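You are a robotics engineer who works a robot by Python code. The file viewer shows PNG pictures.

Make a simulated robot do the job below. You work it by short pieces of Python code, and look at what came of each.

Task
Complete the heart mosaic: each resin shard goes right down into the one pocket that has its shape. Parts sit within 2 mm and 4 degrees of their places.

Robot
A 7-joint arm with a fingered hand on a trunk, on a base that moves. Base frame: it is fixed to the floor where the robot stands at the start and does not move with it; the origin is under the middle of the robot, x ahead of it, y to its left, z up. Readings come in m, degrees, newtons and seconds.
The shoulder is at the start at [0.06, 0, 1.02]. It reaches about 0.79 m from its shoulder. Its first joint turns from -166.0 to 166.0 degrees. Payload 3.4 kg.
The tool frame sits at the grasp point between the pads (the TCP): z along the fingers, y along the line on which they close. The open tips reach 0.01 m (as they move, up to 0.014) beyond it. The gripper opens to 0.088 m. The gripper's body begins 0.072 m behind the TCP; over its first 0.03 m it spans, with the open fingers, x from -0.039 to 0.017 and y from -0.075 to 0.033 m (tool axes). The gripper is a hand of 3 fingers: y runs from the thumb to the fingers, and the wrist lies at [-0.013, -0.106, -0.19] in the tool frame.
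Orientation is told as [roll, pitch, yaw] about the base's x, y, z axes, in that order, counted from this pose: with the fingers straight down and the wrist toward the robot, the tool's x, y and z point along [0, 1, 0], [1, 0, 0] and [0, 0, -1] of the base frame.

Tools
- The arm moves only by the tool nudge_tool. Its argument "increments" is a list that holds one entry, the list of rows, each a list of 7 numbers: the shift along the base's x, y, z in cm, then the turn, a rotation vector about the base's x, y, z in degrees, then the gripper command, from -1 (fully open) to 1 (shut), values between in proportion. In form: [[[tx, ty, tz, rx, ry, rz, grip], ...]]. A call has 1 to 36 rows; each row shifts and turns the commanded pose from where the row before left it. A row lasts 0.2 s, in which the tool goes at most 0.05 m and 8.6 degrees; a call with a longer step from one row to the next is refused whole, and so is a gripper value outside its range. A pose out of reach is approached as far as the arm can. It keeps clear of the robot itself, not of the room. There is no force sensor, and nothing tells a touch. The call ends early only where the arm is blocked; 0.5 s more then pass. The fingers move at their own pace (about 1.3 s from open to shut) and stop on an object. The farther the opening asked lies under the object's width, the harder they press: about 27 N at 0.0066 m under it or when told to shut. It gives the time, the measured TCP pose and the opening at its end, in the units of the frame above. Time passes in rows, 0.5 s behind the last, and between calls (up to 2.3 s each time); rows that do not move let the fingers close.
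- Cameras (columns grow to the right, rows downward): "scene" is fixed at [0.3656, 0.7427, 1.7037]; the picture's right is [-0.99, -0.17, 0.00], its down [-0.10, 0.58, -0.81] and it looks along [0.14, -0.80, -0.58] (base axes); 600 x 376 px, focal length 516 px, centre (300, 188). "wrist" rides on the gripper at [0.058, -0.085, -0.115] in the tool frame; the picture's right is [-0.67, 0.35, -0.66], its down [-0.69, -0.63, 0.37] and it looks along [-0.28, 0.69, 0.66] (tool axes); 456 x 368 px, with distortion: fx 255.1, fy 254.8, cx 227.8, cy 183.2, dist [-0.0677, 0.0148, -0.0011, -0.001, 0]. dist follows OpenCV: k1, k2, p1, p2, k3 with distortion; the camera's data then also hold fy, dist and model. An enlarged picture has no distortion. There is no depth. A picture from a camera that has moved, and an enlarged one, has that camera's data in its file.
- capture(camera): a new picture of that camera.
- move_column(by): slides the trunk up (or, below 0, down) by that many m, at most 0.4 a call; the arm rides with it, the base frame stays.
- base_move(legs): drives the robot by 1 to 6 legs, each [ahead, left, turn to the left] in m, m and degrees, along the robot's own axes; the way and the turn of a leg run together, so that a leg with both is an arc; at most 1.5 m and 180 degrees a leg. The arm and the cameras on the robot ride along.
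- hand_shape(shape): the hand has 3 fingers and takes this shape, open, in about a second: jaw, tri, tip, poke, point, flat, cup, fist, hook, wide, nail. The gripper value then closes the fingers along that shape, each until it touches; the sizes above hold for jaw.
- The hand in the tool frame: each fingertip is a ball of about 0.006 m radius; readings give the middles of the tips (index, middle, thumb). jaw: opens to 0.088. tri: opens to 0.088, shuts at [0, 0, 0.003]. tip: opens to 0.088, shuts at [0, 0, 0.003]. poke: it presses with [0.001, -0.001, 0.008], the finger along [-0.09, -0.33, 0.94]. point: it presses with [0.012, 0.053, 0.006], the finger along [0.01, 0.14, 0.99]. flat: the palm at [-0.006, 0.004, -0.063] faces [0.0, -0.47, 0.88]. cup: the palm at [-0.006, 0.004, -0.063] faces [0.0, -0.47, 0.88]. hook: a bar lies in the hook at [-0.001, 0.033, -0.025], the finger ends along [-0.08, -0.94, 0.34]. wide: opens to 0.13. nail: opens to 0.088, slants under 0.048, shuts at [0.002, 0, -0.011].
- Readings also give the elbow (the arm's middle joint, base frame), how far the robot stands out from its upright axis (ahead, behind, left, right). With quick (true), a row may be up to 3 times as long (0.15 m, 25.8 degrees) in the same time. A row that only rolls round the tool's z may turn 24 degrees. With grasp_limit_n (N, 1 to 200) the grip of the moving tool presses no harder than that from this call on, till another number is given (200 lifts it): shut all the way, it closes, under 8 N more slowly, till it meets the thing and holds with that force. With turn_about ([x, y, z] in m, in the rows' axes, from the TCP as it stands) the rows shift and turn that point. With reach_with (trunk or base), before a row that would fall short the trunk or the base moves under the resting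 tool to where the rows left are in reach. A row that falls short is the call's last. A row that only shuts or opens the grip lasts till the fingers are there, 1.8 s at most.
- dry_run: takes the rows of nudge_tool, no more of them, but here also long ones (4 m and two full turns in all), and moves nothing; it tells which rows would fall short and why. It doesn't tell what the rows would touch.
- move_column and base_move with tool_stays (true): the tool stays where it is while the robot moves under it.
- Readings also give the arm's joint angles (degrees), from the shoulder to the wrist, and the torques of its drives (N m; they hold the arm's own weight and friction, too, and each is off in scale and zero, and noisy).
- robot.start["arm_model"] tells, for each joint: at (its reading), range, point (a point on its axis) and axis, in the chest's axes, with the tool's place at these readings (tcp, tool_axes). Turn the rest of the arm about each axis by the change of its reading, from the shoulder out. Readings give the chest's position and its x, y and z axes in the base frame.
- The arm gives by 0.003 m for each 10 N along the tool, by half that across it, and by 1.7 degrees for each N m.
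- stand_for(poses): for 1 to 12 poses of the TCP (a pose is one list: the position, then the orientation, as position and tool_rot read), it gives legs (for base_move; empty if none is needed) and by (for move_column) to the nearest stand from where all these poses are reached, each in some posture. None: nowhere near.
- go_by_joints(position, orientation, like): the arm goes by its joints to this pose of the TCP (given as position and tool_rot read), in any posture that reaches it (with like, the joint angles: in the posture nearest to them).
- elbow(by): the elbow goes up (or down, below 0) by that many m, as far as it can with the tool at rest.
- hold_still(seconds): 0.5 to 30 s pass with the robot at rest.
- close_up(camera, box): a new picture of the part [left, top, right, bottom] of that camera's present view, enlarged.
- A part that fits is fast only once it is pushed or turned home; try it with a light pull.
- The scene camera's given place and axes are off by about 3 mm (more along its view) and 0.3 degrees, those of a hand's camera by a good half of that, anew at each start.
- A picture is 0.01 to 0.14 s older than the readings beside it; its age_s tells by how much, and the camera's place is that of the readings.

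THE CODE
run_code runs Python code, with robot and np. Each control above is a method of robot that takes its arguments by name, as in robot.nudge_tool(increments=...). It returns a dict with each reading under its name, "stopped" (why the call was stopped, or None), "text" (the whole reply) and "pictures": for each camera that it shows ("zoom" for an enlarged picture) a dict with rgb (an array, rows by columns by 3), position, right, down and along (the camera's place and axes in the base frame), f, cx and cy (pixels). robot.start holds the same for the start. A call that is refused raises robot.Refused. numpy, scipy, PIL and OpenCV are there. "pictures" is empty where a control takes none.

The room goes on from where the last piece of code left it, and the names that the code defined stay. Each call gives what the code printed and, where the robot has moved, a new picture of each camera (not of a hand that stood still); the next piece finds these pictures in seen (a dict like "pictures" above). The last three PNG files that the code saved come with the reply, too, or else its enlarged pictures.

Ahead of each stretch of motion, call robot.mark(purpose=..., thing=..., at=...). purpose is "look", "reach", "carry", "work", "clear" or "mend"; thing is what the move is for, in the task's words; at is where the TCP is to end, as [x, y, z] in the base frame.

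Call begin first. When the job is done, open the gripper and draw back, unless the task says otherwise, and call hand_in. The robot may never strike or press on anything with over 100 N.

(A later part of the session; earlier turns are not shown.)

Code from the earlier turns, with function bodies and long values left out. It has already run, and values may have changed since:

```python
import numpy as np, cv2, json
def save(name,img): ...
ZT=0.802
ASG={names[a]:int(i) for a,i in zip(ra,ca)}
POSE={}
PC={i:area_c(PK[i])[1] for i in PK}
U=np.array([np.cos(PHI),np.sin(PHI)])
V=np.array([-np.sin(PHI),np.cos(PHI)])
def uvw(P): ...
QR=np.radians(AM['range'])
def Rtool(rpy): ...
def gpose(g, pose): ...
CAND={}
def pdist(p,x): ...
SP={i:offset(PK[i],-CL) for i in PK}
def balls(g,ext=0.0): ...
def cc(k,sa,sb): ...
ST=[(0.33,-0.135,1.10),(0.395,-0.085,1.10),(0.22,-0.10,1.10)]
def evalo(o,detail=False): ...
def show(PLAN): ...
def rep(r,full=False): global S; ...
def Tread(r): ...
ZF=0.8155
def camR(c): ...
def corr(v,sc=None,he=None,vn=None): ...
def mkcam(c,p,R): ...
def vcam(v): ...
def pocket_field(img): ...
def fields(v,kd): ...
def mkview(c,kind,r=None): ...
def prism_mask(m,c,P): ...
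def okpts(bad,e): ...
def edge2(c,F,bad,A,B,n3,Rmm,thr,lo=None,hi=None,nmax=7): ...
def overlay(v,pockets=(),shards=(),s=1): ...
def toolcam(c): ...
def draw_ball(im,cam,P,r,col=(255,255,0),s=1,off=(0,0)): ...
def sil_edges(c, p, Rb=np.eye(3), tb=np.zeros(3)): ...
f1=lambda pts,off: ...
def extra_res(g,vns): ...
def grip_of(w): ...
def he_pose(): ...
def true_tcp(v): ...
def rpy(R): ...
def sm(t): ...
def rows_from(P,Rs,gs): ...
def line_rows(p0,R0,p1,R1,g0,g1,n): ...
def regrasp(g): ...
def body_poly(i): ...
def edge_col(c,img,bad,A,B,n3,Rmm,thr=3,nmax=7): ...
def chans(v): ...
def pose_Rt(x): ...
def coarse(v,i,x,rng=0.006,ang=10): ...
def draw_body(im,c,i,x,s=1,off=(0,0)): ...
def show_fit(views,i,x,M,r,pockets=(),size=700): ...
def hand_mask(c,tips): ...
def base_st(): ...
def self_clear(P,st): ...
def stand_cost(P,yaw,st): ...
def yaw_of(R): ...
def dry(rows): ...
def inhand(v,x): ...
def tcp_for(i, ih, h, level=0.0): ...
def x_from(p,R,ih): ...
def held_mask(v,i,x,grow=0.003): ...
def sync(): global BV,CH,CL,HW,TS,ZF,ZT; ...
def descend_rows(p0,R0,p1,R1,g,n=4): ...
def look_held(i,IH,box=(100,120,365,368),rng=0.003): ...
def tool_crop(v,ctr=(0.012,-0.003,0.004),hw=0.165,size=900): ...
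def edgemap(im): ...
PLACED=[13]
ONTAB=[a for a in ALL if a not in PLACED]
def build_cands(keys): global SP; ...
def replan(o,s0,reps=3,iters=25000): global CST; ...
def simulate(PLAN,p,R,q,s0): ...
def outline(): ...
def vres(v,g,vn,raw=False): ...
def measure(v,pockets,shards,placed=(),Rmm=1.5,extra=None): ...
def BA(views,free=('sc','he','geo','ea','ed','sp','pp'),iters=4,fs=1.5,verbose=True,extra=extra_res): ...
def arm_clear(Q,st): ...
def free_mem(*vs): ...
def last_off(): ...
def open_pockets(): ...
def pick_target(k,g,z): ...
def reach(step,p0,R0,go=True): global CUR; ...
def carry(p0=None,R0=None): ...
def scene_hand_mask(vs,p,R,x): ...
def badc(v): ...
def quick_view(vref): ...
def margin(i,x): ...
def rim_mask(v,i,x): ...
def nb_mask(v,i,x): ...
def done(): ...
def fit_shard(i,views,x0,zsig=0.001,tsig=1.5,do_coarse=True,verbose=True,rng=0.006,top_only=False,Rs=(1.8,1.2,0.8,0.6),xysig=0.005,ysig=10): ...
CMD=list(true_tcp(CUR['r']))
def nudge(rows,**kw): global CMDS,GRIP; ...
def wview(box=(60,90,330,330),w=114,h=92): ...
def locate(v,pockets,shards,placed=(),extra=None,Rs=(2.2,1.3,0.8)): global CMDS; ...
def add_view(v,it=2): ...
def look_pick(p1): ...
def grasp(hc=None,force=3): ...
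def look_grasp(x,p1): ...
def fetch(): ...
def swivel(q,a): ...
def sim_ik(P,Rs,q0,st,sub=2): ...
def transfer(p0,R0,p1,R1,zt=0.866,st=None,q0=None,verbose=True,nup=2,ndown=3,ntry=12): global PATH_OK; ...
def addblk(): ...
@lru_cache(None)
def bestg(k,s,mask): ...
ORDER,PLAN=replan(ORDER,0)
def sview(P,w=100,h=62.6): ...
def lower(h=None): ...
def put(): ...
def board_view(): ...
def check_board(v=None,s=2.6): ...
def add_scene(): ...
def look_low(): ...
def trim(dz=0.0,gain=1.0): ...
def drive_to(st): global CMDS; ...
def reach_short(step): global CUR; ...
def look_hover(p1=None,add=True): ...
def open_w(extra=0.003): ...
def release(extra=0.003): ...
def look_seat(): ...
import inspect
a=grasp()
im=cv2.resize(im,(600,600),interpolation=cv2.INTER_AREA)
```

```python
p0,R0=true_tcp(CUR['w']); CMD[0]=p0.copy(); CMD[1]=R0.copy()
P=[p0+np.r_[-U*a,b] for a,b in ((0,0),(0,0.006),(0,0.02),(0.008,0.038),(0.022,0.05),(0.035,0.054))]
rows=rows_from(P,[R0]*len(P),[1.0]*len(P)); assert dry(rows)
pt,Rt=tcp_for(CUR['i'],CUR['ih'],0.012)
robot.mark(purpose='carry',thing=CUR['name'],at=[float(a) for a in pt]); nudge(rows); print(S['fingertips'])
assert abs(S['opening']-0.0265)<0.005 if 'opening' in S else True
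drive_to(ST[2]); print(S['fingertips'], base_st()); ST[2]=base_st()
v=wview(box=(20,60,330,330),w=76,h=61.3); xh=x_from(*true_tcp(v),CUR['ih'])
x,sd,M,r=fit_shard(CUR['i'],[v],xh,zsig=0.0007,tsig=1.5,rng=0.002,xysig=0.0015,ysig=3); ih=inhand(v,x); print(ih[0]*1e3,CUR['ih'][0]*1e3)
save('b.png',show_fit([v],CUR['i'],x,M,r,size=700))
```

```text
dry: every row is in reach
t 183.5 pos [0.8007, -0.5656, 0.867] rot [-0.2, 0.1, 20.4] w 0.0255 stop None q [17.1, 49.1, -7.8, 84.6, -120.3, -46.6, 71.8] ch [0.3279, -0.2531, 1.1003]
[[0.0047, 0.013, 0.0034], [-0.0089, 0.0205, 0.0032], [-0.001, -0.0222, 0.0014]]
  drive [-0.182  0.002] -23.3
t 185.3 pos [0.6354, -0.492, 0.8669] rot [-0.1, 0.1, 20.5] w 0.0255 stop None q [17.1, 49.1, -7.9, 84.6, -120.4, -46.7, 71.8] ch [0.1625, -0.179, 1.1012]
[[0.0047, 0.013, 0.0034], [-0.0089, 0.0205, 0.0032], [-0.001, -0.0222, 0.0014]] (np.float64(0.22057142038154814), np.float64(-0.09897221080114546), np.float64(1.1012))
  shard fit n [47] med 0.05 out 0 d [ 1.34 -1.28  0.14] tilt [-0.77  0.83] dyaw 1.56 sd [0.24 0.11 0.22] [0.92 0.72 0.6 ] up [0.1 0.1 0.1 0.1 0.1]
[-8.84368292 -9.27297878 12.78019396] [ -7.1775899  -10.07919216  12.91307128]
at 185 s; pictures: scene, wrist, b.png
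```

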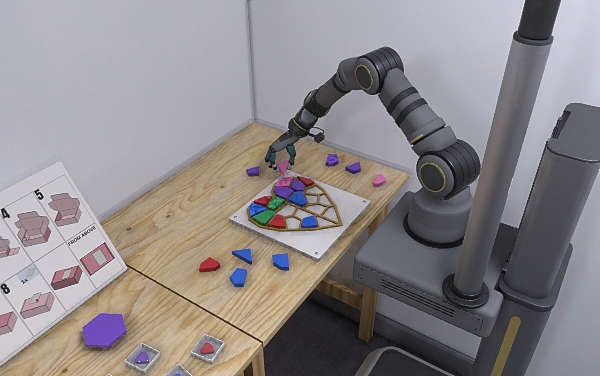

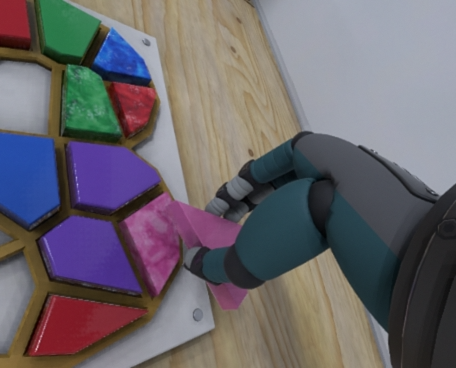

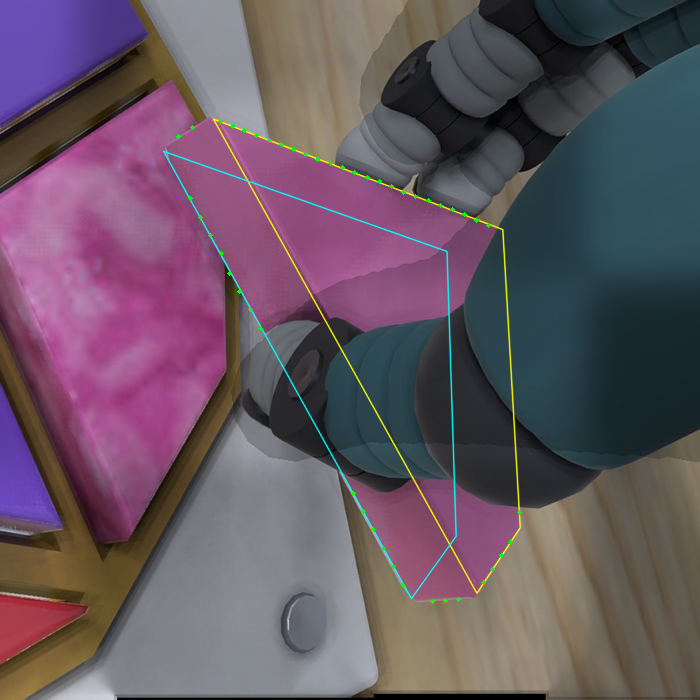

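```python
CUR['ih']=ih
locate(v,open_pockets(),ONTAB,PLACED,extra=held_mask(v,CUR['i'],x)); p0,R0=true_tcp(v); print(p0-CMD[0])
save('b.png',carry(p0,R0))
```

```text
view n 167 med 0.171 p90 0.625 [ 0.51  0.05 -0.66] [-0.    0.12 -0.04] sd [0.16 0.19 0.14]
[0. 0. 0.]
  path lam 0.0 gam 1.00 bulge 0.00 rows 10 room 0.133 self 0.067 arm 0.188 d 0.29-0.47 ry 67>94 jm 38 js 9 q [  26.   29.   -2.  132. -115.  -43.   28.] spread 18
  dry: every row is in reach
t 187.7 pos [0.4686, -0.3505, 0.8394] rot [0.3, 0.2, 42.2] w 0.0248 stop None q [25.6, 29.1, -2.2, 131.5, -115.7, -43.0, 29.7] ch [0.1625, -0.179, 1.1011]
  view n 238 med 0.089 p90 0.373 [-0.09 -0.24  0.72] [ 0.03  0.05 -0.02] sd [0.07 0.09 0.1 ]
sc [-2.8  -1.02  4.93] [-0.1  -0.03  0.07] he [-1.93 -0.09 -1.28] [ 0.03 -0.01  0.19] geo 800.25 814.16 13.86 0.69 5.11 1.22 1.38 0.46 -0.35
  med 0.062 0.096 0.048 0.046 0.021 0.057 0.017 0.068 0.045 0.055 0.052 0.051 0.035 0.052 0.036 0.057 0.058 0.050 0.054 0.053 0.031 0.038 0.058 0.045 0.077
  shard fit n [50, 21] med 0.04 out 1 d [ 0.09 -0.56 -0.27] tilt [2.17 1.83] dyaw 0.87 sd [0.1  0.05 0.07] [0.24 0.4  0.14] up [ 0.2  0.1  0.1 -0.  -0.1 -0.1 -0.  -0.1 -0.5]
  shard rel pocket [-0.81  0.25 13.19] [2.17 1.83 0.95] in hand [-9.32 -9.58 13.05] tips [[0.0048, 0.0118, 0.0029], [-0.0096, 0.0188, 0.0025], [-0.0009, -0.0198, 0.0021]]
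at 188 s; pictures: scene, wrist, b.png
```

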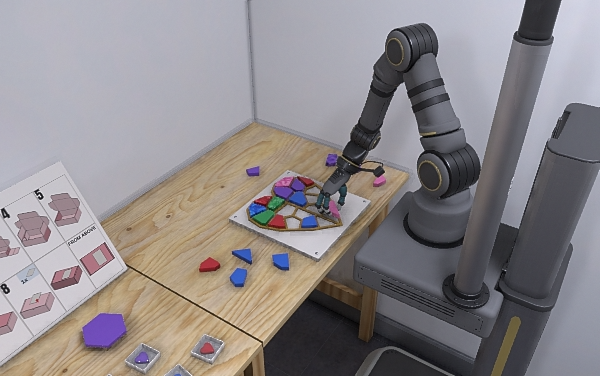

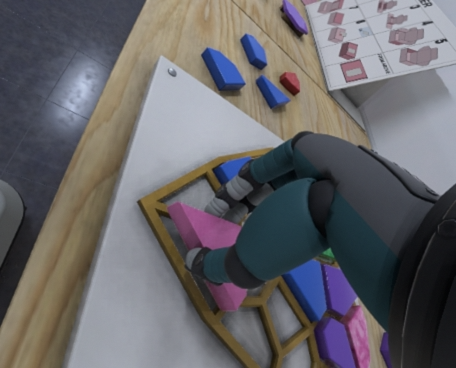

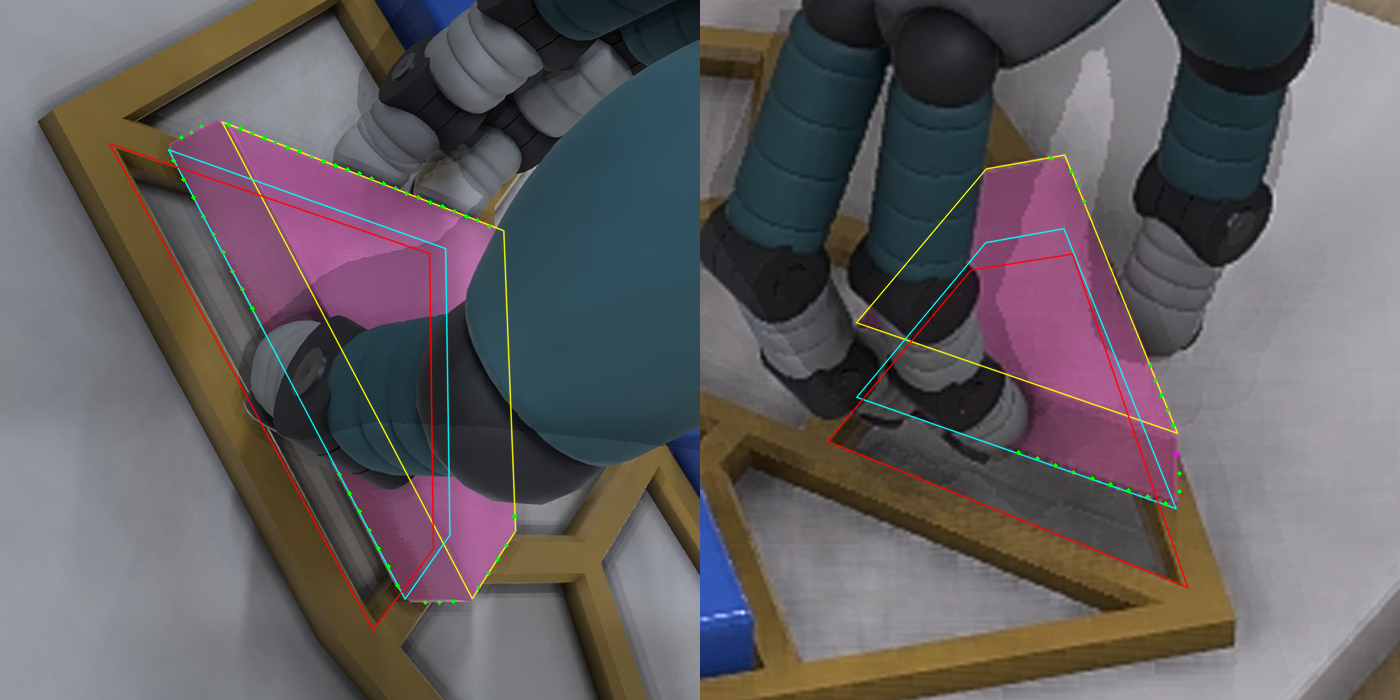

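```python
put()
```

```text
lower to 2.0
t 188.9 pos [0.471, -0.35, 0.8304] rot [-1.5, 0.1, 41.1] w 0.0216 stop None q [27.0, 30.6, -0.8, 132.5, -110.7, -40.6, 24.0] ch [0.1623, -0.179, 1.1011]
  view n 175 med 0.086 p90 0.446 [0.13 0.1  0.26] [0.04 0.05 0.01] sd [0.07 0.09 0.12]
  shard fit n [31, 11] med 0.05 out 1 d [-0.72  0.48 -0.71] tilt [1.86 0.94] dyaw -0.98 sd [0.13 0.06 0.08] [0.41 0.42 0.17] up [-0.1  0.   0.1 -0.5]
  shard rel pocket [-0.5   0.75  2.05] [ 1.86  0.94 -1.15] margin -0.43 tips [[0.0048, 0.0118, 0.0029], [-0.0096, 0.0188, 0.0025], [0.0003, -0.0215, 0.0029]]
  open to 0.0366 (width 0.0333)
t 190.2 pos [0.4711, -0.3497, 0.8299] rot [-1.5, -0.1, 41.1] w 0.0371 stop None q [27.0, 30.7, -0.8, 132.5, -110.6, -40.5, 23.8] ch [0.1624, -0.1789, 1.1011]
  tips [[0.005, 0.0243, 0.0031], [-0.0095, 0.0244, 0.0025], [-0.0002, -0.0257, 0.0031]]
  view n 175 med 0.094 p90 0.432 [ 0.04  0.1  -0.62] [ 0.02  0.08 -0.02] sd [0.07 0.09 0.12]
  shard fit n [29, 22] med 0.03 out 0 d [0.18 0.16 0.13] tilt [-0.19 -0.04] dyaw 0.08 sd [0.11 0.06 0.07] [0.38 0.37 0.15] up [ 0.  -0.1 -0.3]
  seat [0.18 0.16 0.43] [-0.19 -0.04  0.08] margin 0.44 True
at 190 s; pictures: scene, wrist, c.png
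```

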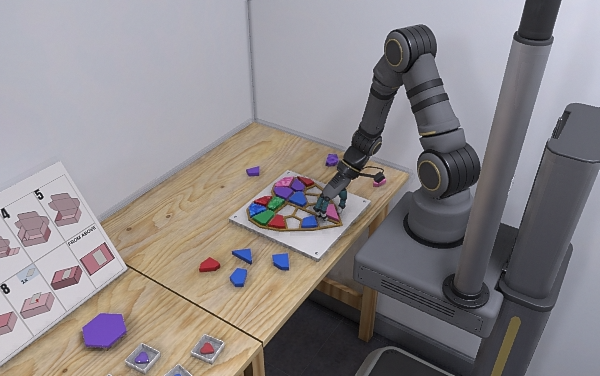

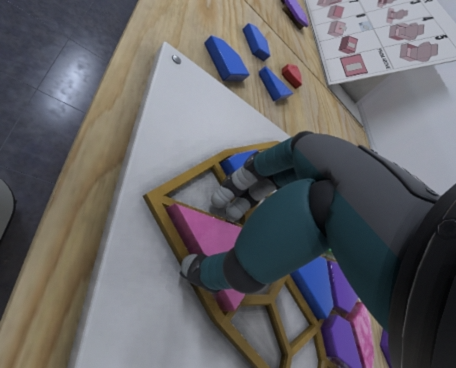

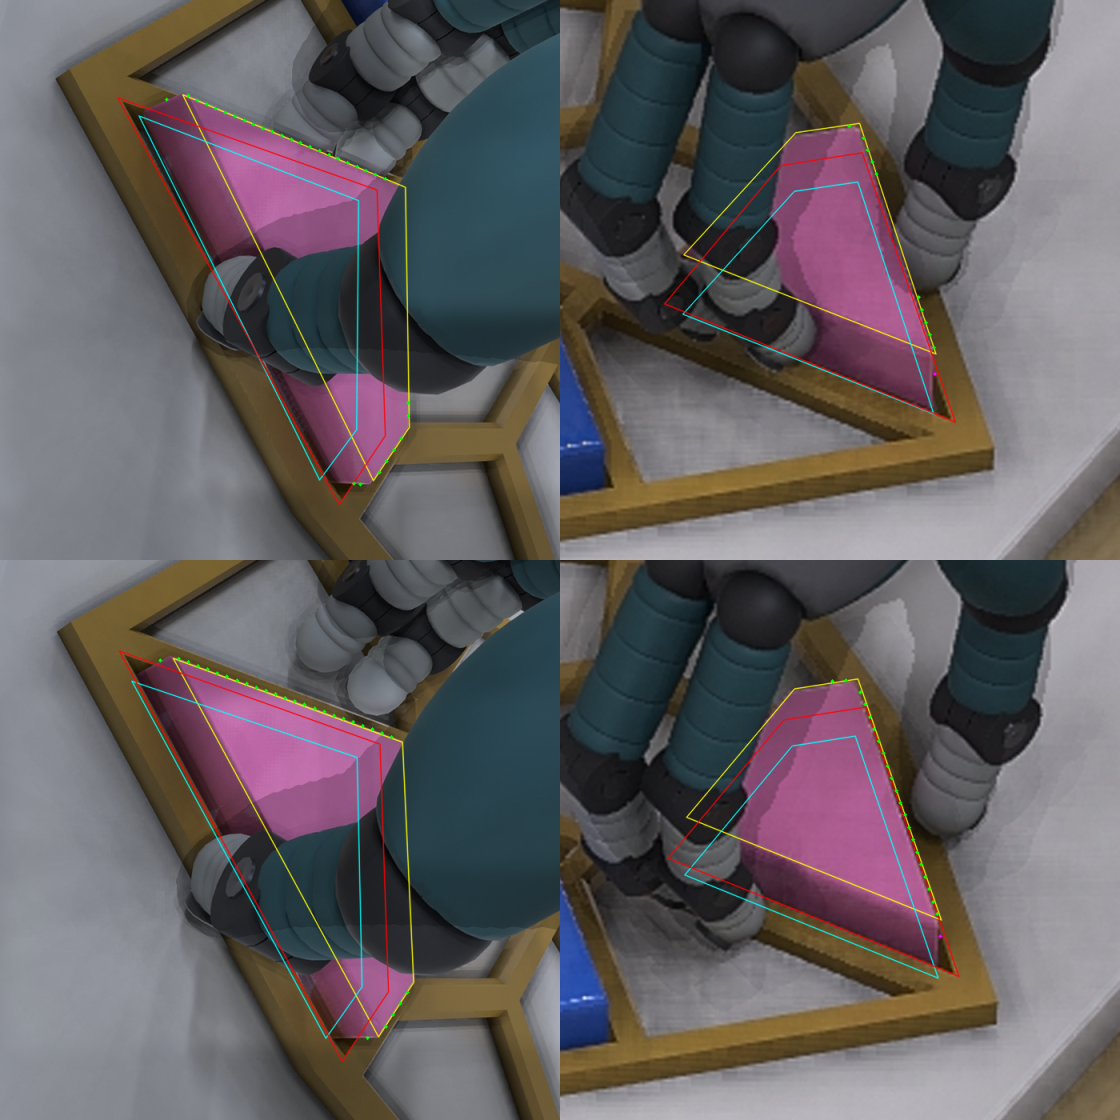

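```python
done()
ORDER=[k for k in ORDER if k!='|']; print(ORDER)
im=check_board()
```

```text
['B6', 'B5', 'B4', 'P1', 'R3', 'V3', 'V4', 'V2']
at 190 s; pictures: 2297_zoom.png, 2298_zoom.png, 2299_zoom.png
```

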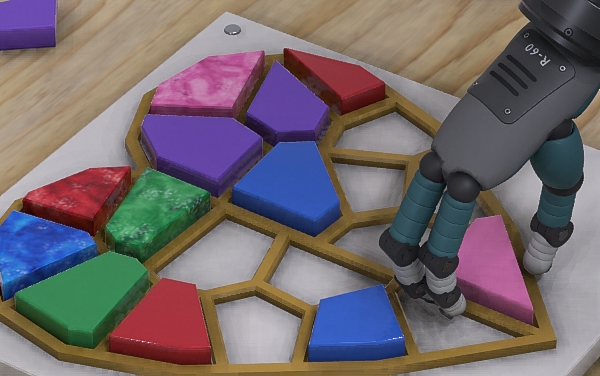

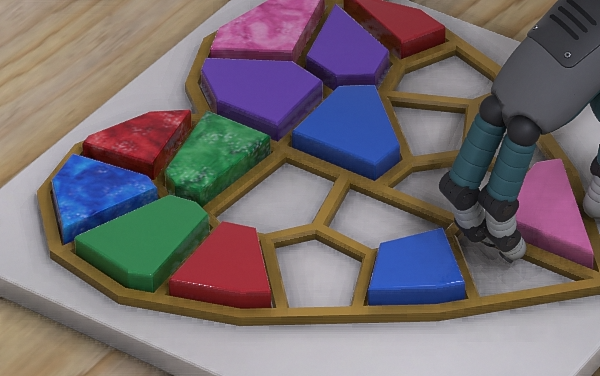

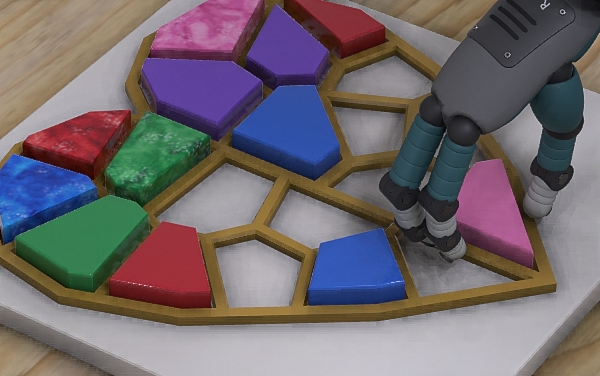

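```python
build_cands(ORDER); addblk(); ORDER,PLAN=replan(ORDER,2); show(PLAN)
simulate(PLAN,*CMD,S['joint angles'],2)
def planmap(PLAN,sc=4000):
    c0=np.mean([PC[i] for i in PC],0); im=np.full((1100,1100,3),255,np.uint8)
    T=lambda p:(int(550-(p-c0)@V*sc),int(550-(p-c0)@U*sc))
    for i in PC:
        pts=np.array([T(p) for p in SP[i]]); cv2.fillPoly(im,[pts],(190,190,190) if i in PLACED else (235,235,255)); cv2.polylines(im,[pts],True,(0,0,0),1); cv2.putText(im,str(i),T(PC[i]),0,0.6,(0,0,0),2)
    cols=[(255,0,0),(0,150,0),(0,0,255),(200,120,0),(200,0,200),(0,170,170),(100,100,0),(0,0,0)]
    for n,(k,s,j,c,b) in enumerate(PLAN):
        g=CAND[k]['g'][j]; B=balls(g)+PC[ASG[k]]
        for a,b_ in enumerate(B): cv2.circle(im,T(b_),int(0.006*sc),cols[n%8],2 if a<2 else 4)
        cv2.putText(im,'%d:%s'%(n,k),tuple(np.array(T(PC[ASG[k]]))+[-20,25]),0,0.7,cols[n%8],2)
    return im
save('a.png',planmap(PLAN))
```

```text
cost 212
B6 16 stand 2 c 29 s 29 free [19. 19. 21.] w 47 off 0 [7. 5. 5.] pick 64 0.42 place -100 0.36
B5 8 stand 2 c 8 s 5 free [-3. -3. -3.] w 39 off 1 [ 6.  7. 17.] pick 19 0.28 place -98 0.34
B4 19 stand 2 c 49 s 30 BLK [24. 24. 24.] w 32 off -1 [20. 27. 10.] pick 97 0.48 place -87 0.26
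P1 7 stand 2 c 27 s 17 free [-13. -13. -14.] w 29 off -1 [26. 15.  8.] pick 57 0.33 place -137 0.42
R3 3 stand 2 c 18 s 8 BLK [ 3.  3. -3.] w 38 off 0 [10.  4.  5.] pick -43 0.45 place -4 0.31
V3 17 stand 2 c 16 s 4 BLK [-3. -3. -2.] w 34 off -1 [24. 15.  8.] pick 21 0.38 place -110 0.38
V4 6 stand 2 c 26 s 13 BLK [ -8.  -8. -11.] w 30 off -1 [17. 13. 13.] pick -34 0.53 place 65 0.35
V2 14 stand 2 c 26 s 12 BLK [6. 6. 9.] w 54 off -1 [9. 5. 6.] pick -30 0.44 place -101 0.41
B6  path lam 0.0 gam 1.00 bulge 0.00 rows 14 room 0.179 self 0.066 arm 0.208 d 0.29-0.41 ry 93>64 jm 36 js 7 q [ -13.   49.   13.  100. -123.  -29.   62.] spread 10
    path lam 0.5 gam 1.00 bulge 0.04 rows 26 room 0.201 self 0.167 arm 0.128 d 0.35-0.41 ry 64>-100 jm 19 js 17 q [  4.  43.  30. 117. -72.  62. 153.] spread 74
B5  path lam 0.5 gam 0.45 bulge 0.09 rows 21 room 0.253 self 0.073 arm 0.205 d 0.26-0.37 ry -100>19 jm 4 js 12 q [  31.   49.   49.  137. -157.   26.  113.] spread 12
    path lam 1.0 gam 1.00 bulge 0.00 rows 22 room 0.269 self 0.073 arm 0.182 d 0.26-0.33 ry 19>-98 jm -2 js 7 q [ 26.  43.  38. 122. -78.  64. 157.] spread 28
B4  path lam 0.5 gam 1.50 bulge 0.00 rows 30 room 0.236 self 0.173 arm 0.190 d 0.33-0.47 ry -98>97 jm 5 js 19 q [  -1.   58.   17.   82. -151.  -51.   61.] spread 15
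    path lam 1.0 gam 0.65 bulge 0.00 rows 28 room 0.208 self 0.106 arm 0.190 d 0.25-0.47 ry 97>-87 jm 5 js 10 q [  7.  31.  26. 140. -85.  50. 162.] spread 19
P1  path lam 1.0 gam 1.50 bulge 0.09 rows 16 room 0.035 self 0.105 arm 0.070 d 0.25-0.32 ry -87>57 jm -43 js 23 q [ 107.   53.   48.  124. -200.   -3.  127.] spread 14
    path lam 1.0 gam 1.50 bulge -0.04 rows 23 room 0.035 self 0.098 arm 0.058 d 0.27-0.42 ry 57>-137 jm -92 js 30 q [ 23.  50.  26.  99. -45.  75. 167.] spread 92
R3  path lam 0.0 gam 1.00 bulge 0.00 rows 23 room 0.172 self 0.187 arm 0.186 d 0.40-0.44 ry -137>-43 jm 2 js 6 q [ -10.   60.   38.   92. -101.   47.  111.] spread 11
    path lam 0.0 gam 1.00 bulge 0.00 rows 16 room 0.172 self 0.149 arm 0.160 d 0.30-0.44 ry -43>-4 jm 15 js 8 q [  48.   37.   31.  129. -144.   24.  135.] spread 17
V3  path lam 1.0 gam 1.00 bulge 0.09 rows 13 room 0.041 self 0.149 arm 0.077 d 0.30-0.42 ry -4>21 jm 9 js 17 q [  78.   50.   36.  112. -144.   11.  107.] spread 31
    path lam 0.0 gam 1.00 bulge 0.00 rows 15 room 0.042 self 0.142 arm 0.077 d 0.30-0.37 ry 21>-110 jm -2 js 18 q [ 24.  53.  46. 112. -76.  77. 161.] spread 34
V4  path lam 0.0 gam 1.00 bulge 0.00 rows 13 room 0.152 self 0.197 arm 0.151 d 0.37-0.52 ry -110>-34 jm 10 js 13 q [ 27.  77.  44.  59. -93.  46.  81.] spread 12
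    path lam 0.0 gam 1.50 bulge -0.04 rows 16 room 0.152 self 0.132 arm 0.122 d 0.33-0.52 ry -34>65 jm 15 js 15 q [  62.   44.   38.  120. -137.  -15.   65.] spread 26
V2  path lam 0.0 gam 1.00 bulge 0.00 rows 18 room 0.023 self 0.132 arm 0.093 d 0.34-0.43 ry 65>-30 jm 5 js 16 q [  58.   58.   36.   94. -104.   38.  105.] spread 41
    path lam 1.0 gam 1.00 bulge 0.00 rows 14 room 0.023 self 0.229 arm 0.100 d 0.38-0.43 ry -30>-101 jm 20 js 8 q [ 23.  57.  47. 104. -82.  77. 151.] spread 12
at 190 s; pictures: a.png
```

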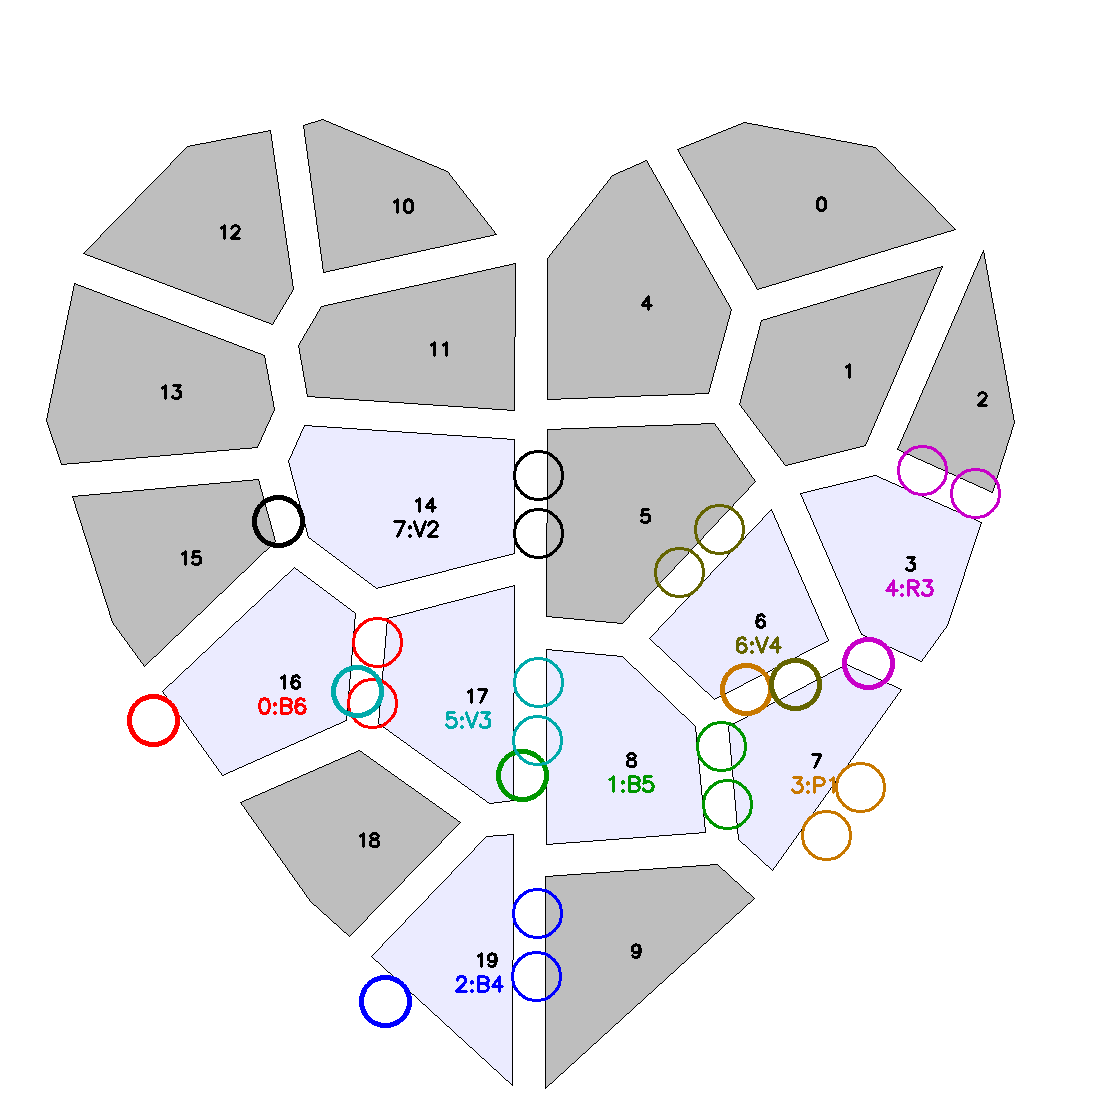

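```python
print(np.degrees(QR).round())
def families(k,st=None,smax=45):
    st=st or ST[2]; C_=CAND[k]; ca,ra_,da=stand_cost(C_['Pa'],C_['ya'],st); cb,rb,db=stand_cost(C_['Pb'],C_['yb'],st); fam={}
    for j,g in enumerate(C_['g']):
        key=(tuple(g['edge']),int(g['blk'])); sc=C_['s'][j]
        if key not in fam or sc<C_['s'][fam[key]]: fam[key]=j
    for key,j in sorted(fam.items(),key=lambda t:C_['s'][t[1]]):
        g=C_['g'][j]
        if C_['s'][j]>smax: continue
        print('  ',k,j,'edges',key[0],'blk',[b for b in range(20) if key[1]>>b&1],'s %.0f'%C_['s'][j],np.round(g['ang']),'w %.0f off %.0f'%((max(g['y'][:2])-g['y'][2]-0.012)*1e3,g['off']*1e3),np.round(np.array(g['cm'])*1e3),'pick %.0f %.2f c%.0f place %.0f %.2f c%.0f'%(ra_[j],da[j],ca[j],rb[j],db[j],cb[j]))
for k in ORDER: print(k,ASG[k]); families(k)
```

```text
[[-164.  164.]
 [ -84.  118.]
 [-147.  147.]
 [   2.  147.]
 [-164.  164.]
 [-115.  115.]
 [-172.  172.]]
B6 16
   B6 58 edges (3, 3, 0) blk [15, 18] s 14 [-11. -11.  -9.] w 35 off -1 [20. 10. 11.] pick 162 0.57 c1000 place 38 0.29 c1
   B6 308 edges (0, 0, 3) blk [15, 18] s 14 [ 9.  9. 11.] w 34 off 1 [ 5. 14. 20.] pick -25 0.37 c0 place -161 0.47 c1000
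   B6 214 edges (4, 4, 2) blk [14] s 18 [9. 9. 9.] w 50 off 6 [6. 5. 5.] pick -112 0.48 c3 place 137 0.46 c9
   B6 377 edges (1, 1, 4) blk [17] s 29 [19. 19. 21.] w 47 off 0 [7. 5. 5.] pick 64 0.42 c0 place -100 0.36 c0
   B6 200 edges (4, 4, 1) blk [17] s 34 [-18. -18. -22.] w 42 off -8 [6. 5. 8.] pick -135 0.53 c9 place 115 0.41 c4
   B6 175 edges (3, 3, 1) blk [15, 17] s 34 [22. 22. 20.] w 37 off 7 [13. 16.  5.] pick -172 0.57 c1000 place 76 0.35 c0
B5 8
   B5 145 edges (4, 4, 1) blk [7, 17] s 3 [3. 3. 3.] w 39 off -1 [12. 22. 11.] pick -173 0.47 c1000 place 115 0.40 c4
   B5 352 edges (1, 1, 4) blk [7, 17] s 5 [-3. -3. -3.] w 39 off 1 [ 6.  7. 17.] pick 19 0.28 c3 place -98 0.34 c0
   B5 142 edges (4, 4, 1) blk [7, 17, 19] s 6 [3. 3. 3.] w 39 off -4 [ 9. 24. 13.] pick -172 0.47 c1000 place 116 0.39 c4
   B5 244 edges (0, 0, 3) blk [5, 9] s 12 [-2. -2. -8.] w 47 off 4 [19.  7.  5.] pick -97 0.35 c0 place -174 0.46 c1000
   B5 371 edges (1, 1, 4) blk [7, 17, 19] s 18 [  6.   6. -12.] w 40 off 5 [6. 6. 9.] pick 32 0.29 c2 place -89 0.32 c0
   B5 395 edges (2, 1, 4) blk [6, 7, 17] s 28 [-23.  18. -24.] w 38 off -4 [ 5.  6. 13.] pick 46 0.30 c1 place -76 0.31 c0
   B5 399 edges (2, 1, 4) blk [6, 7, 17, 19] s 30 [-20.  21. -27.] w 40 off -3 [ 5.  6. 10.] pick 50 0.30 c0 place -73 0.30 c0
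   B5 380 edges (1, 1, 4) blk [7, 19] s 31 [  9.   9. -15.] w 41 off 9 [8. 4. 3.] pick 37 0.29 c2 place -86 0.31 c0
   B5 223 edges (0, 0, 2) blk [6, 9] s 34 [-23. -23. -25.] w 42 off -5 [18.  6. 12.] pick -116 0.40 c4 place 171 0.46 c1000
   B5 412 edges (2, 2, 0) blk [6, 9] s 35 [22. 22. 26.] w 43 off 1 [ 5.  5. 11.] pick 94 0.38 c0 place -17 0.25 c5
   B5 201 edges (4, 4, 2) blk [6, 17] s 38 [24. 24. 23.] w 37 off 10 [14. 19.  6.] pick -157 0.45 c1000 place 132 0.43 c8
   B5 205 edges (4, 4, 2) blk [6, 17, 19] s 41 [27. 27. 20.] w 39 off 9 [11. 22.  6.] pick -155 0.45 c1000 place 134 0.44 c9
   B5 417 edges (3, 2, 0) blk [5, 6, 9] s 41 [-10.  28.  20.] w 48 off -8 [4. 8. 4.] pick 100 0.38 c0 place -10 0.25 c5
B4 19
   B4 126 edges (0, 0, 2) blk [9, 18] s 28 [-21. -21. -22.] w 36 off -1 [30. 15.  6.] pick 50 0.39 c0 place -129 0.35 c7
   B4 191 edges (0, 0, 3) blk [9] s 30 [24. 24. 24.] w 32 off -1 [20. 27. 10.] pick 97 0.48 c0 place -87 0.26 c4
   B4 15 edges (2, 2, 0) blk [9, 18] s 33 [19. 19. 24.] w 32 off 4 [ 6. 20. 27.] pick -153 0.54 c1000 place 87 0.30 c0
   B4 56 edges (3, 3, 0) blk [9] s 33 [-24. -24. -24.] w 28 off -5 [22.  6. 31.] pick -110 0.48 c2 place 130 0.36 c7
P1 7
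   P1 141 edges (1, 1, 3) blk [6] s 17 [-13. -13. -14.] w 29 off -1 [26. 15.  8.] pick 57 0.33 c0 place -137 0.42 c9
   P1 0 edges (3, 3, 1) blk [6] s 33 [17. 17. 10.] w 24 off 9 [10.  8. 22.] pick -146 0.46 c1000 place 77 0.35 c0
   P1 28 edges (4, 4, 1) blk [8] s 35 [-18. -18. -23.] w 24 off -11 [ 8.  6. 20.] pick -116 0.42 c4 place 108 0.38 c2
R3 3
   R3 156 edges (3, 3, 0) blk [2, 7] s 8 [ 6.  6. -6.] w 39 off 0 [9. 5. 6.] pick -39 0.44 c0 place -0 0.31 c0
   R3 41 edges (5, 5, 2) blk [6] s 26 [-21. -21. -21.] w 37 off -1 [12. 10. 11.] pick 89 0.54 c2 place 121 0.47 c5
   R3 129 edges (2, 2, 5) blk [6] s 29 [21. 21. 21.] w 35 off 1 [ 5.  6. 18.] pick -113 0.56 c11 place -86 0.38 c0
   R3 100 edges (5, 5, 3) blk [2, 6] s 34 [21. 21. 21.] w 33 off 9 [ 6. 17. 13.] pick 128 0.61 c1000 place 155 0.52 c1000
   R3 189 edges (4, 3, 0) blk [1, 2, 7] s 34 [-11.  27. -27.] w 41 off -8 [6. 6. 7.] pick -14 0.44 c0 place 26 0.32 c0
   R3 139 edges (3, 3, 5) blk [2, 6] s 35 [-21. -21. -21.] w 33 off -12 [ 8.  6. 15.] pick -71 0.49 c0 place -38 0.33 c0
   R3 108 edges (0, 5, 3) blk [2, 6, 7] s 36 [-15.  27.  15.] w 38 off -2 [4. 7. 4.] pick 134 0.61 c1000 place 161 0.52 c1000
V3 17
   V3 149 edges (2, 2, 4) blk [8, 16] s 4 [-3. -3. -2.] w 34 off -1 [24. 15.  8.] pick 21 0.38 c0 place -110 0.38 c3
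   V3 156 edges (2, 2, 4) blk [5, 8, 16] s 11 [-0. -0. -5.] w 33 off -10 [14. 25. 11.] pick 23 0.38 c0 place -107 0.38 c2
   V3 7 edges (0, 0, 3) blk [14, 18] s 36 [23. 23. 27.] w 48 off 2 [ 7. 12.  6.] pick -98 0.46 c0 place 169 0.48 c1000
   V3 15 edges (0, 0, 3) blk [14, 18, 19] s 38 [26. 26. 24.] w 48 off 2 [ 5. 13.  8.] pick -95 0.46 c0 place 172 0.48 c1000
V4 6
   V4 282 edges (0, 0, 2) blk [5, 7] s 13 [ 8.  8. 11.] w 30 off -1 [ 6. 11. 19.] pick 151 0.72 c1000 place -144 0.47 c1000
   V4 95 edges (2, 2, 0) blk [5, 7] s 13 [ -8.  -8. -11.] w 30 off -1 [17. 13. 13.] pick -34 0.53 c0 place 65 0.35 c0
   V4 377 edges (1, 1, 3) blk [3, 8] s 15 [12. 12. 11.] w 38 off -1 [15.  6. 11.] pick -131 0.68 c1000 place -55 0.31 c0
   V4 202 edges (3, 3, 1) blk [3, 8] s 22 [-11. -11. -12.] w 38 off -1 [ 4.  3. 14.] pick 67 0.59 c1000 place 145 0.48 c1000
V2 14
   V2 142 edges (2, 2, 5) blk [5, 15] s 13 [6. 6. 9.] w 54 off -2 [8. 6. 7.] pick -30 0.44 c0 place -101 0.41 c0
   V2 34 edges (1, 1, 3) blk [11, 17] s 15 [ -9.  -9. -10.] w 37 off -5 [15.  6. 23.] pick -125 0.59 c1000 place -177 0.52 c1000
   V2 120 edges (2, 2, 4) blk [5, 13] s 27 [-12. -12. -12.] w 57 off -12 [8. 6. 5.] pick -52 0.47 c0 place -117 0.45 c4
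   V2 2 edges (1, 0, 3) blk [11, 16, 17] s 37 [-24.  28.   5.] w 37 off 4 [ 5.  5. 26.] pick -139 0.60 c1000 place 170 0.52 c1000
   V2 172 edges (3, 3, 0) blk [11, 16] s 39 [-23. -23. -10.] w 42 off -9 [24. 12.  9.] pick 40 0.46 c0 place -37 0.32 c0
   V2 155 edges (2, 2, 0) blk [5, 16] s 42 [27. 27. 26.] w 48 off 8 [6. 6. 9.] pick -2 0.44 c0 place -78 0.36 c0
at 190 s; pictures: none, as the robot has not moved
```

```python
src=inspect.getsource(transfer)
src2=src.replace('global PATH_OK','global PATH_OK,LASTB').replace('PATH_OK=best[4]','PATH_OK=best[4]; LASTB=best')
exec(src2,globals()); TRANSFER_SRC=src2
import time
OPT={'B6':[377],'B5':[352,371],'B4':[191,126],'P1':[141],'R3':[156],'V3':[149],'V4':[95],'V2':[142]}
PRE={'V3':{'B6','B5'},'P1':{'B5'},'V4':{'P1'}}
def poses(k,j):
    g=CAND[k]['g'][j]; xy,yw=gpose(g,POSE[k]); pa,Ra=np.r_[xy,0.815],Rtool([0,0,np.degrees(yw)]); xy,yw=gpose(g,np.r_[PC[ASG[k]],0]); return pa,Ra,np.r_[xy,0.832],Rtool([0,0,np.degrees(yw)])
def stepsim(p,R,q,k,j,st):
    pa,Ra,pb,Rb=poses(k,j); txt=[]; c=0
    for (p0,R0,p1,R1) in ((p,R,pa,Ra),(pa,Ra,pb,Rb)):
        P,Rs=transfer(p0,R0,p1,R1,st=st,q0=q,verbose=False,ntry=6); q=sim_ik(P,Rs,q,st)[-1]; c+=LASTB[0]+len(P)*0.08+(0 if PATH_OK else 5); txt.append(LASTB[3])
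    return pb,Rb,q,c,txt
t0=time.time(); r=stepsim(*CMD,S['joint angles'],'B6',377,ST[2]); print(time.time()-t0,r[3],r[4])
```

```text
1.746333122253418 10.27732721501698 ['lam 0.0 gam 1.00 bulge 0.00 rows 14 room 0.179 self 0.066 arm 0.208 d 0.29-0.41 ry 93>64 jm 36 js 7 q [ -13.   49.   13.  100. -123.  -29.   62.] spread 10', 'lam 0.5 gam 1.00 bulge 0.04 rows 26 room 0.201 self 0.167 arm 0.128 d 0.35-0.41 ry 64>-100 jm 19 js 17 q [  4.  43.  30. 117. -72.  62. 153.] spread 74']
at 190 s; pictures: none, as the robot has not moved
```

```python
BEAM=[(0.0,[],CMD[0].copy(),CMD[1].copy(),np.array(S['joint angles']),[])]
def expand(BEAM,width=5,tmax=100):
    out=[]
    for c,seq,p,R,q,txt in BEAM:
        dn={s[0] for s in seq}
        for k in OPT:
            if k in dn or k not in ORDER or not (PRE.get(k,set())&set(ORDER))<=dn: continue
            for j in OPT[k]:
                pb,Rb,q2,c2,t2=stepsim(p,R,q,k,j,ST[2]); out.append((c+c2+0.05*CAND[k]['s'][j],seq+[(k,j)],pb,Rb,q2,txt+t2))
    return out
t0=time.time(); L1=expand(BEAM); print(time.time()-t0)
for o in sorted(L1,key=lambda t:t[0]): print(round(o[0],1),o[1]); print('    ',o[5][-2]); print('    ',o[5][-1])
```

```text
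8.228760957717896
10.6 [('B5', 371)]
     lam 1.0 gam 1.00 bulge 0.04 rows 12 room 0.179 self 0.066 arm 0.204 d 0.27-0.30 ry 93>32 jm 47 js 22 q [ -8.  33.   8. 135. -40. -25.   7.] spread 9
     lam 1.0 gam 1.00 bulge 0.00 rows 22 room 0.270 self 0.079 arm 0.115 d 0.27-0.31 ry 32>-89 jm 40 js 11 q [-76.  73. -68. 127.  57.  34.  53.] spread 12
10.7 [('B5', 352)]
     lam 1.0 gam 1.00 bulge 0.04 rows 12 room 0.179 self 0.066 arm 0.190 d 0.26-0.30 ry 93>19 jm 47 js 28 q [-17.  32.   4. 137. -23. -26.   4.] spread 8
     lam 1.0 gam 1.50 bulge 0.00 rows 22 room 0.269 self 0.073 arm 0.119 d 0.26-0.33 ry 19>-98 jm 35 js 13 q [-75.  79. -70. 122.  55.  44.  63.] spread 11
10.8 [('V2', 142)]
     lam 0.0 gam 1.00 bulge 0.00 rows 21 room 0.024 self 0.066 arm 0.182 d 0.29-0.43 ry 93>-30 jm 47 js 10 q [  9.  55. -26.  94. -25.   5.  64.] spread 14
     lam 1.0 gam 1.00 bulge 0.00 rows 14 room 0.024 self 0.230 arm 0.157 d 0.38-0.43 ry -30>-101 jm 39 js 12 q [-49.  53. -39. 104.  -9.  41. 112.] spread 77
11.7 [('B6', 377)]
     lam 0.0 gam 1.00 bulge 0.00 rows 14 room 0.179 self 0.066 arm 0.208 d 0.29-0.41 ry 93>64 jm 36 js 7 q [ -13.   49.   13.  100. -123.  -29.   62.] spread 10
     lam 0.5 gam 1.00 bulge 0.04 rows 26 room 0.201 self 0.167 arm 0.128 d 0.35-0.41 ry 64>-100 jm 19 js 17 q [  4.  43.  30. 117. -72.  62. 153.] spread 74
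12.1 [('B4', 191)]
     lam 0.0 gam 1.00 bulge 0.00 rows 13 room 0.179 self 0.066 arm 0.194 d 0.29-0.47 ry 93>97 jm 18 js 10 q [  -8.   57.    7.   82. -141.  -54.   55.] spread 10
     lam 0.5 gam 1.00 bulge 0.00 rows 28 room 0.253 self 0.106 arm 0.065 d 0.25-0.47 ry 97>-87 jm 13 js 24 q [-88.  61. -64. 140.  50.  21.  55.] spread 153
12.1 [('B4', 126)]
     lam 0.0 gam 1.00 bulge 0.00 rows 13 room 0.179 self 0.066 arm 0.208 d 0.29-0.38 ry 93>50 jm 46 js 6 q [  -2.   46.   15.  108. -104.  -19.   54.] spread 12
     lam 0.5 gam 0.65 bulge 0.00 rows 28 room 0.241 self 0.147 arm 0.102 d 0.33-0.38 ry 50>-129 jm 49 js 26 q [-74.  64. -61. 120.  32.  53. 104.] spread 3
12.1 [('R3', 156)]
     lam 0.5 gam 1.00 bulge 0.04 rows 16 room 0.171 self 0.066 arm 0.143 d 0.29-0.44 ry 93>-39 jm 47 js 22 q [-65.  58. -34.  93.   0.   9.  53.] spread 9
     lam 1.0 gam 1.00 bulge 0.00 rows 16 room 0.171 self 0.148 arm 0.123 d 0.30-0.44 ry -39>-0 jm 56 js 12 q [-11.  36. -30. 129. -30. -22.  42.] spread 50
at 190 s; pictures: none, as the robot has not moved
```

```python
OPT['B5']=[352]
def prune(L,w=4):
    L=sorted(L,key=lambda t:t[0]-sum(BASEC[s[0]] for s in t[1])); return L[:w]
BASEC={'B6':11.7,'B5':10.7,'B4':12.1,'P1':13,'R3':9,'V3':10,'V4':10,'V2':10}
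B_=prune([o for o in L1 if o[1][0][1]!=371],5)
t0=time.time()
for lev in range(2):
    B_=prune(expand(B_),4); print(lev,time.time()-t0)
for o in B_: print(round(o[0],1),o[1])
```

```text
0 56.7737295627594
1 92.16101408004761
31.1 [('V2', 142), ('B5', 352), ('P1', 141)]
34.4 [('B4', 126), ('B5', 352), ('P1', 141)]
32.8 [('B4', 126), ('B5', 352), ('V2', 142)]
32.8 [('V2', 142), ('B5', 352), ('B4', 126)]
at 190 s; pictures: none, as the robot has not moved
```

```python
t0=time.time()
for lev in range(5):
    B_=prune(expand(B_),4); print(lev,time.time()-t0)
for o in B_:
    print(round(o[0],1),o[1])
for t in B_[0][5]: print('   ',t)
```

```text
0 23.78778886795044
1 59.934459924697876
2 85.03053998947144
3 96.38435983657837
4 101.20456790924072
84.9 [('B4', 126), ('B5', 352), ('P1', 141), ('V2', 142), ('V4', 95), ('B6', 377), ('R3', 156), ('V3', 149)]
86.5 [('V2', 142), ('B5', 352), ('B4', 126), ('P1', 141), ('V4', 95), ('B6', 377), ('R3', 156), ('V3', 149)]
89.9 [('V2', 142), ('B5', 352), ('B4', 126), ('P1', 141), ('V4', 95), ('B6', 377), ('V3', 149), ('R3', 156)]
90.9 [('B4', 126), ('B5', 352), ('P1', 141), ('V2', 142), ('V4', 95), ('B6', 377), ('V3', 149), ('R3', 156)]
    lam 0.0 gam 1.00 bulge 0.00 rows 13 room 0.179 self 0.066 arm 0.208 d 0.29-0.38 ry 93>50 jm 46 js 6 q [  -2.   46.   15.  108. -104.  -19.   54.] spread 12
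    lam 0.5 gam 0.65 bulge 0.00 rows 28 room 0.241 self 0.147 arm 0.102 d 0.33-0.38 ry 50>-129 jm 49 js 26 q [-74.  64. -61. 120.  32.  53. 104.] spread 3
    lam 1.0 gam 1.00 bulge 0.00 rows 25 room 0.307 self 0.073 arm 0.100 d 0.26-0.34 ry -129>19 jm 43 js 10 q [-49.  36. -27. 137. -37. -35.  31.] spread 32
    lam 1.0 gam 1.00 bulge 0.00 rows 22 room 0.269 self 0.073 arm 0.123 d 0.26-0.33 ry 19>-98 jm 53 js 8 q [-66.  61. -59. 122.  26.  33.  84.] spread 17
    lam 0.5 gam 1.50 bulge 0.04 rows 17 room 0.035 self 0.104 arm 0.089 d 0.29-0.33 ry -98>57 jm 47 js 23 q [ 44.  39. -17. 124. -79. -39.  35.] spread 53
    lam 1.0 gam 1.00 bulge 0.00 rows 23 room 0.035 self 0.105 arm 0.105 d 0.31-0.42 ry 57>-137 jm 45 js 17 q [-44.  70. -59.  99.  31.  68. 114.] spread 8
    lam 0.0 gam 1.00 bulge 0.00 rows 16 room 0.024 self 0.187 arm 0.169 d 0.41-0.43 ry -137>-30 jm 41 js 11 q [  6.  56. -30.  94.  11.   5.  31.] spread 33
    lam 1.0 gam 1.00 bulge 0.00 rows 14 room 0.024 self 0.230 arm 0.152 d 0.38-0.43 ry -30>-101 jm 37 js 11 q [-63.  67. -58. 104.  24.  44.  88.] spread 71
    lam 0.0 gam 1.00 bulge 0.00 rows 12 room 0.152 self 0.235 arm 0.155 d 0.40-0.52 ry -101>-34 jm 41 js 10 q [-13.  74. -36.  59.  17.  24.  35.] spread 32
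    lam 1.0 gam 1.00 bulge 0.00 rows 16 room 0.152 self 0.132 arm 0.086 d 0.34-0.52 ry -34>65 jm 42 js 14 q [ 75.  55.  53. 120. -20.  12. -60.] spread 30
    lam 0.5 gam 1.00 bulge 0.00 rows 15 room 0.163 self 0.132 arm 0.073 d 0.33-0.41 ry 65>64 jm 42 js 8 q [ 18.  66.  51. 100. -26.  21. -57.] spread 61
    lam 0.0 gam 1.50 bulge 0.00 rows 26 room 0.243 self 0.118 arm 0.113 d 0.28-0.41 ry 64>-100 jm 18 js 24 q [-26.  38.  -1. 117. 127. -47. -36.] spread 46
    lam 0.0 gam 1.00 bulge 0.00 rows 15 room 0.171 self 0.170 arm 0.174 d 0.35-0.44 ry -100>-39 jm 31 js 5 q [-34.  52.   5.  93.  98. -26. -69.] spread 14
    lam 0.0 gam 1.00 bulge 0.00 rows 16 room 0.171 self 0.148 arm 0.176 d 0.30-0.44 ry -39>-0 jm 55 js 15 q [ 30.  33.  12. 129.  13. -19. -17.] spread 9
    lam 0.0 gam 1.00 bulge 0.00 rows 11 room 0.042 self 0.145 arm 0.093 d 0.30-0.37 ry -0>21 jm 72 js 10 q [ 66.  45.  22. 112. -11.  -8. -18.] spread 24
    lam 1.0 gam 1.00 bulge 0.00 rows 15 room 0.042 self 0.154 arm 0.089 d 0.31-0.37 ry 21>-110 jm 32 js 28 q [-77.  86. -74. 113.  55.  58.  74.] spread 118
at 190 s; pictures: none, as the robot has not moved
```

```python
def mkplan(seq):
    m=sum(1<<i for i in PLACED); out=[]
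    for k,j in seq: out.append((k,2,j,float(CAND[k]['s'][j]),bool(CAND[k]['blk'][j]&m))); m|=1<<ASG[k]
    return out
PLAN=mkplan(B_[0][1]); ORDER=[s[0] for s in PLAN]; show(PLAN)
im=reach(PLAN[0],*CMD); a=grasp(); im=cv2.resize(im,(600,600),interpolation=cv2.INTER_AREA); save('a.png',np.hstack([im,a])); print(CUR['ok'])
```

```text
B4 19 stand 2 c 28 s 28 BLK [-21. -21. -22.] w 36 off -1 [30. 15.  6.] pick 50 0.39 place -129 0.35
B5 8 stand 2 c 5 s 5 free [-3. -3. -3.] w 39 off 1 [ 6.  7. 17.] pick 19 0.28 place -98 0.34
P1 7 stand 2 c 17 s 17 free [-13. -13. -14.] w 29 off -1 [26. 15.  8.] pick 57 0.33 place -137 0.42
V2 14 stand 2 c 13 s 11 BLK [6. 6. 9.] w 54 off -2 [8. 6. 7.] pick -30 0.44 place -101 0.41
V4 6 stand 2 c 13 s 13 BLK [ -8.  -8. -11.] w 30 off -1 [17. 13. 13.] pick -34 0.53 place 65 0.35
B6 16 stand 2 c 29 s 29 free [19. 19. 21.] w 47 off 0 [7. 5. 5.] pick 64 0.42 place -100 0.36
R3 3 stand 2 c 8 s 8 BLK [ 6.  6. -6.] w 39 off 0 [9. 5. 6.] pick -39 0.44 place -0 0.31
V3 17 stand 2 c 4 s 4 BLK [-3. -3. -2.] w 34 off -1 [24. 15.  8.] pick 21 0.38 place -110 0.38
  path lam 0.0 gam 1.00 bulge 0.00 rows 13 room 0.179 self 0.066 arm 0.208 d 0.29-0.39 ry 93>50 jm 46 js 6 q [  -4.   42.   13.  109. -107.  -21.   59.] spread 11
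  dry: every row is in reach
t 193.2 pos [0.6703, -0.1769, 0.8324] rot [-0.1, 0.1, 41.5] w 0.0511 stop None q [-5.4, 42.2, 11.3, 107.9, -106.5, -21.8, 59.6] ch [0.1629, -0.1786, 1.1011]
  view n 78 med 0.043 p90 0.206 [-0.03 -0.63  0.24] [ 0.01  0.1  -0.16] sd [0.14 0.16 0.21]
sc [-2.95 -1.12  4.6 ] [-0.1  -0.03  0.07] he [-1.89 -0.1  -1.3 ] [ 0.02 -0.01  0.2 ] geo 800.22 814.14 13.88 0.68 5.12 1.22 1.42 0.46 -0.34
  med 0.061 0.098 0.045 0.043 0.021 0.058 0.017 0.068 0.042 0.054 0.052 0.050 0.035 0.052 0.037 0.058 0.059 0.052 0.054 0.053 0.034 0.040 0.058 0.048 0.075 0.039
  at [ 0.89 -1.66 -0.24] own pts 21
  shard fit n [63] med 0.05 out 2 d [-0.03  0.06 -0.01] tilt [0.   0.01] dyaw 0.07 sd [0.14 0.04 0.16] [0.06 0.06 0.1 ] up [0.1 0.1]
t 196.2 pos [0.6689, -0.1755, 0.8138] rot [0.1, -0.1, 41.9] w 0.0277 stop None q [-2.5, 46.1, 14.6, 106.8, -104.8, -19.5, 55.1] ch [0.1629, -0.1786, 1.1015]
  tips [[0.0049, 0.0124, 0.0047], [-0.0089, 0.0219, 0.0029], [0.0, -0.0259, 0.0029]] wd 0.0362
  view n 48 med 0.022 p90 0.183 [ 0.03  0.41 -0.96] [-0.    0.02 -0.03] sd [0.13 0.13 0.19]
  shard fit n [32] med 0.05 out 2 d [-3.24 -1.15 -0.1 ] tilt [0.03 0.04] dyaw 0.73 sd [0.22 0.09 0.19] [0.3  0.3  0.24] up [-0.1]
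  tcp err [-0.1   0.56 -1.09] in hand [-2.10e-01  1.00e-02  1.32e+01]
True
at 196 s; pictures: scene, wrist, a.png
```

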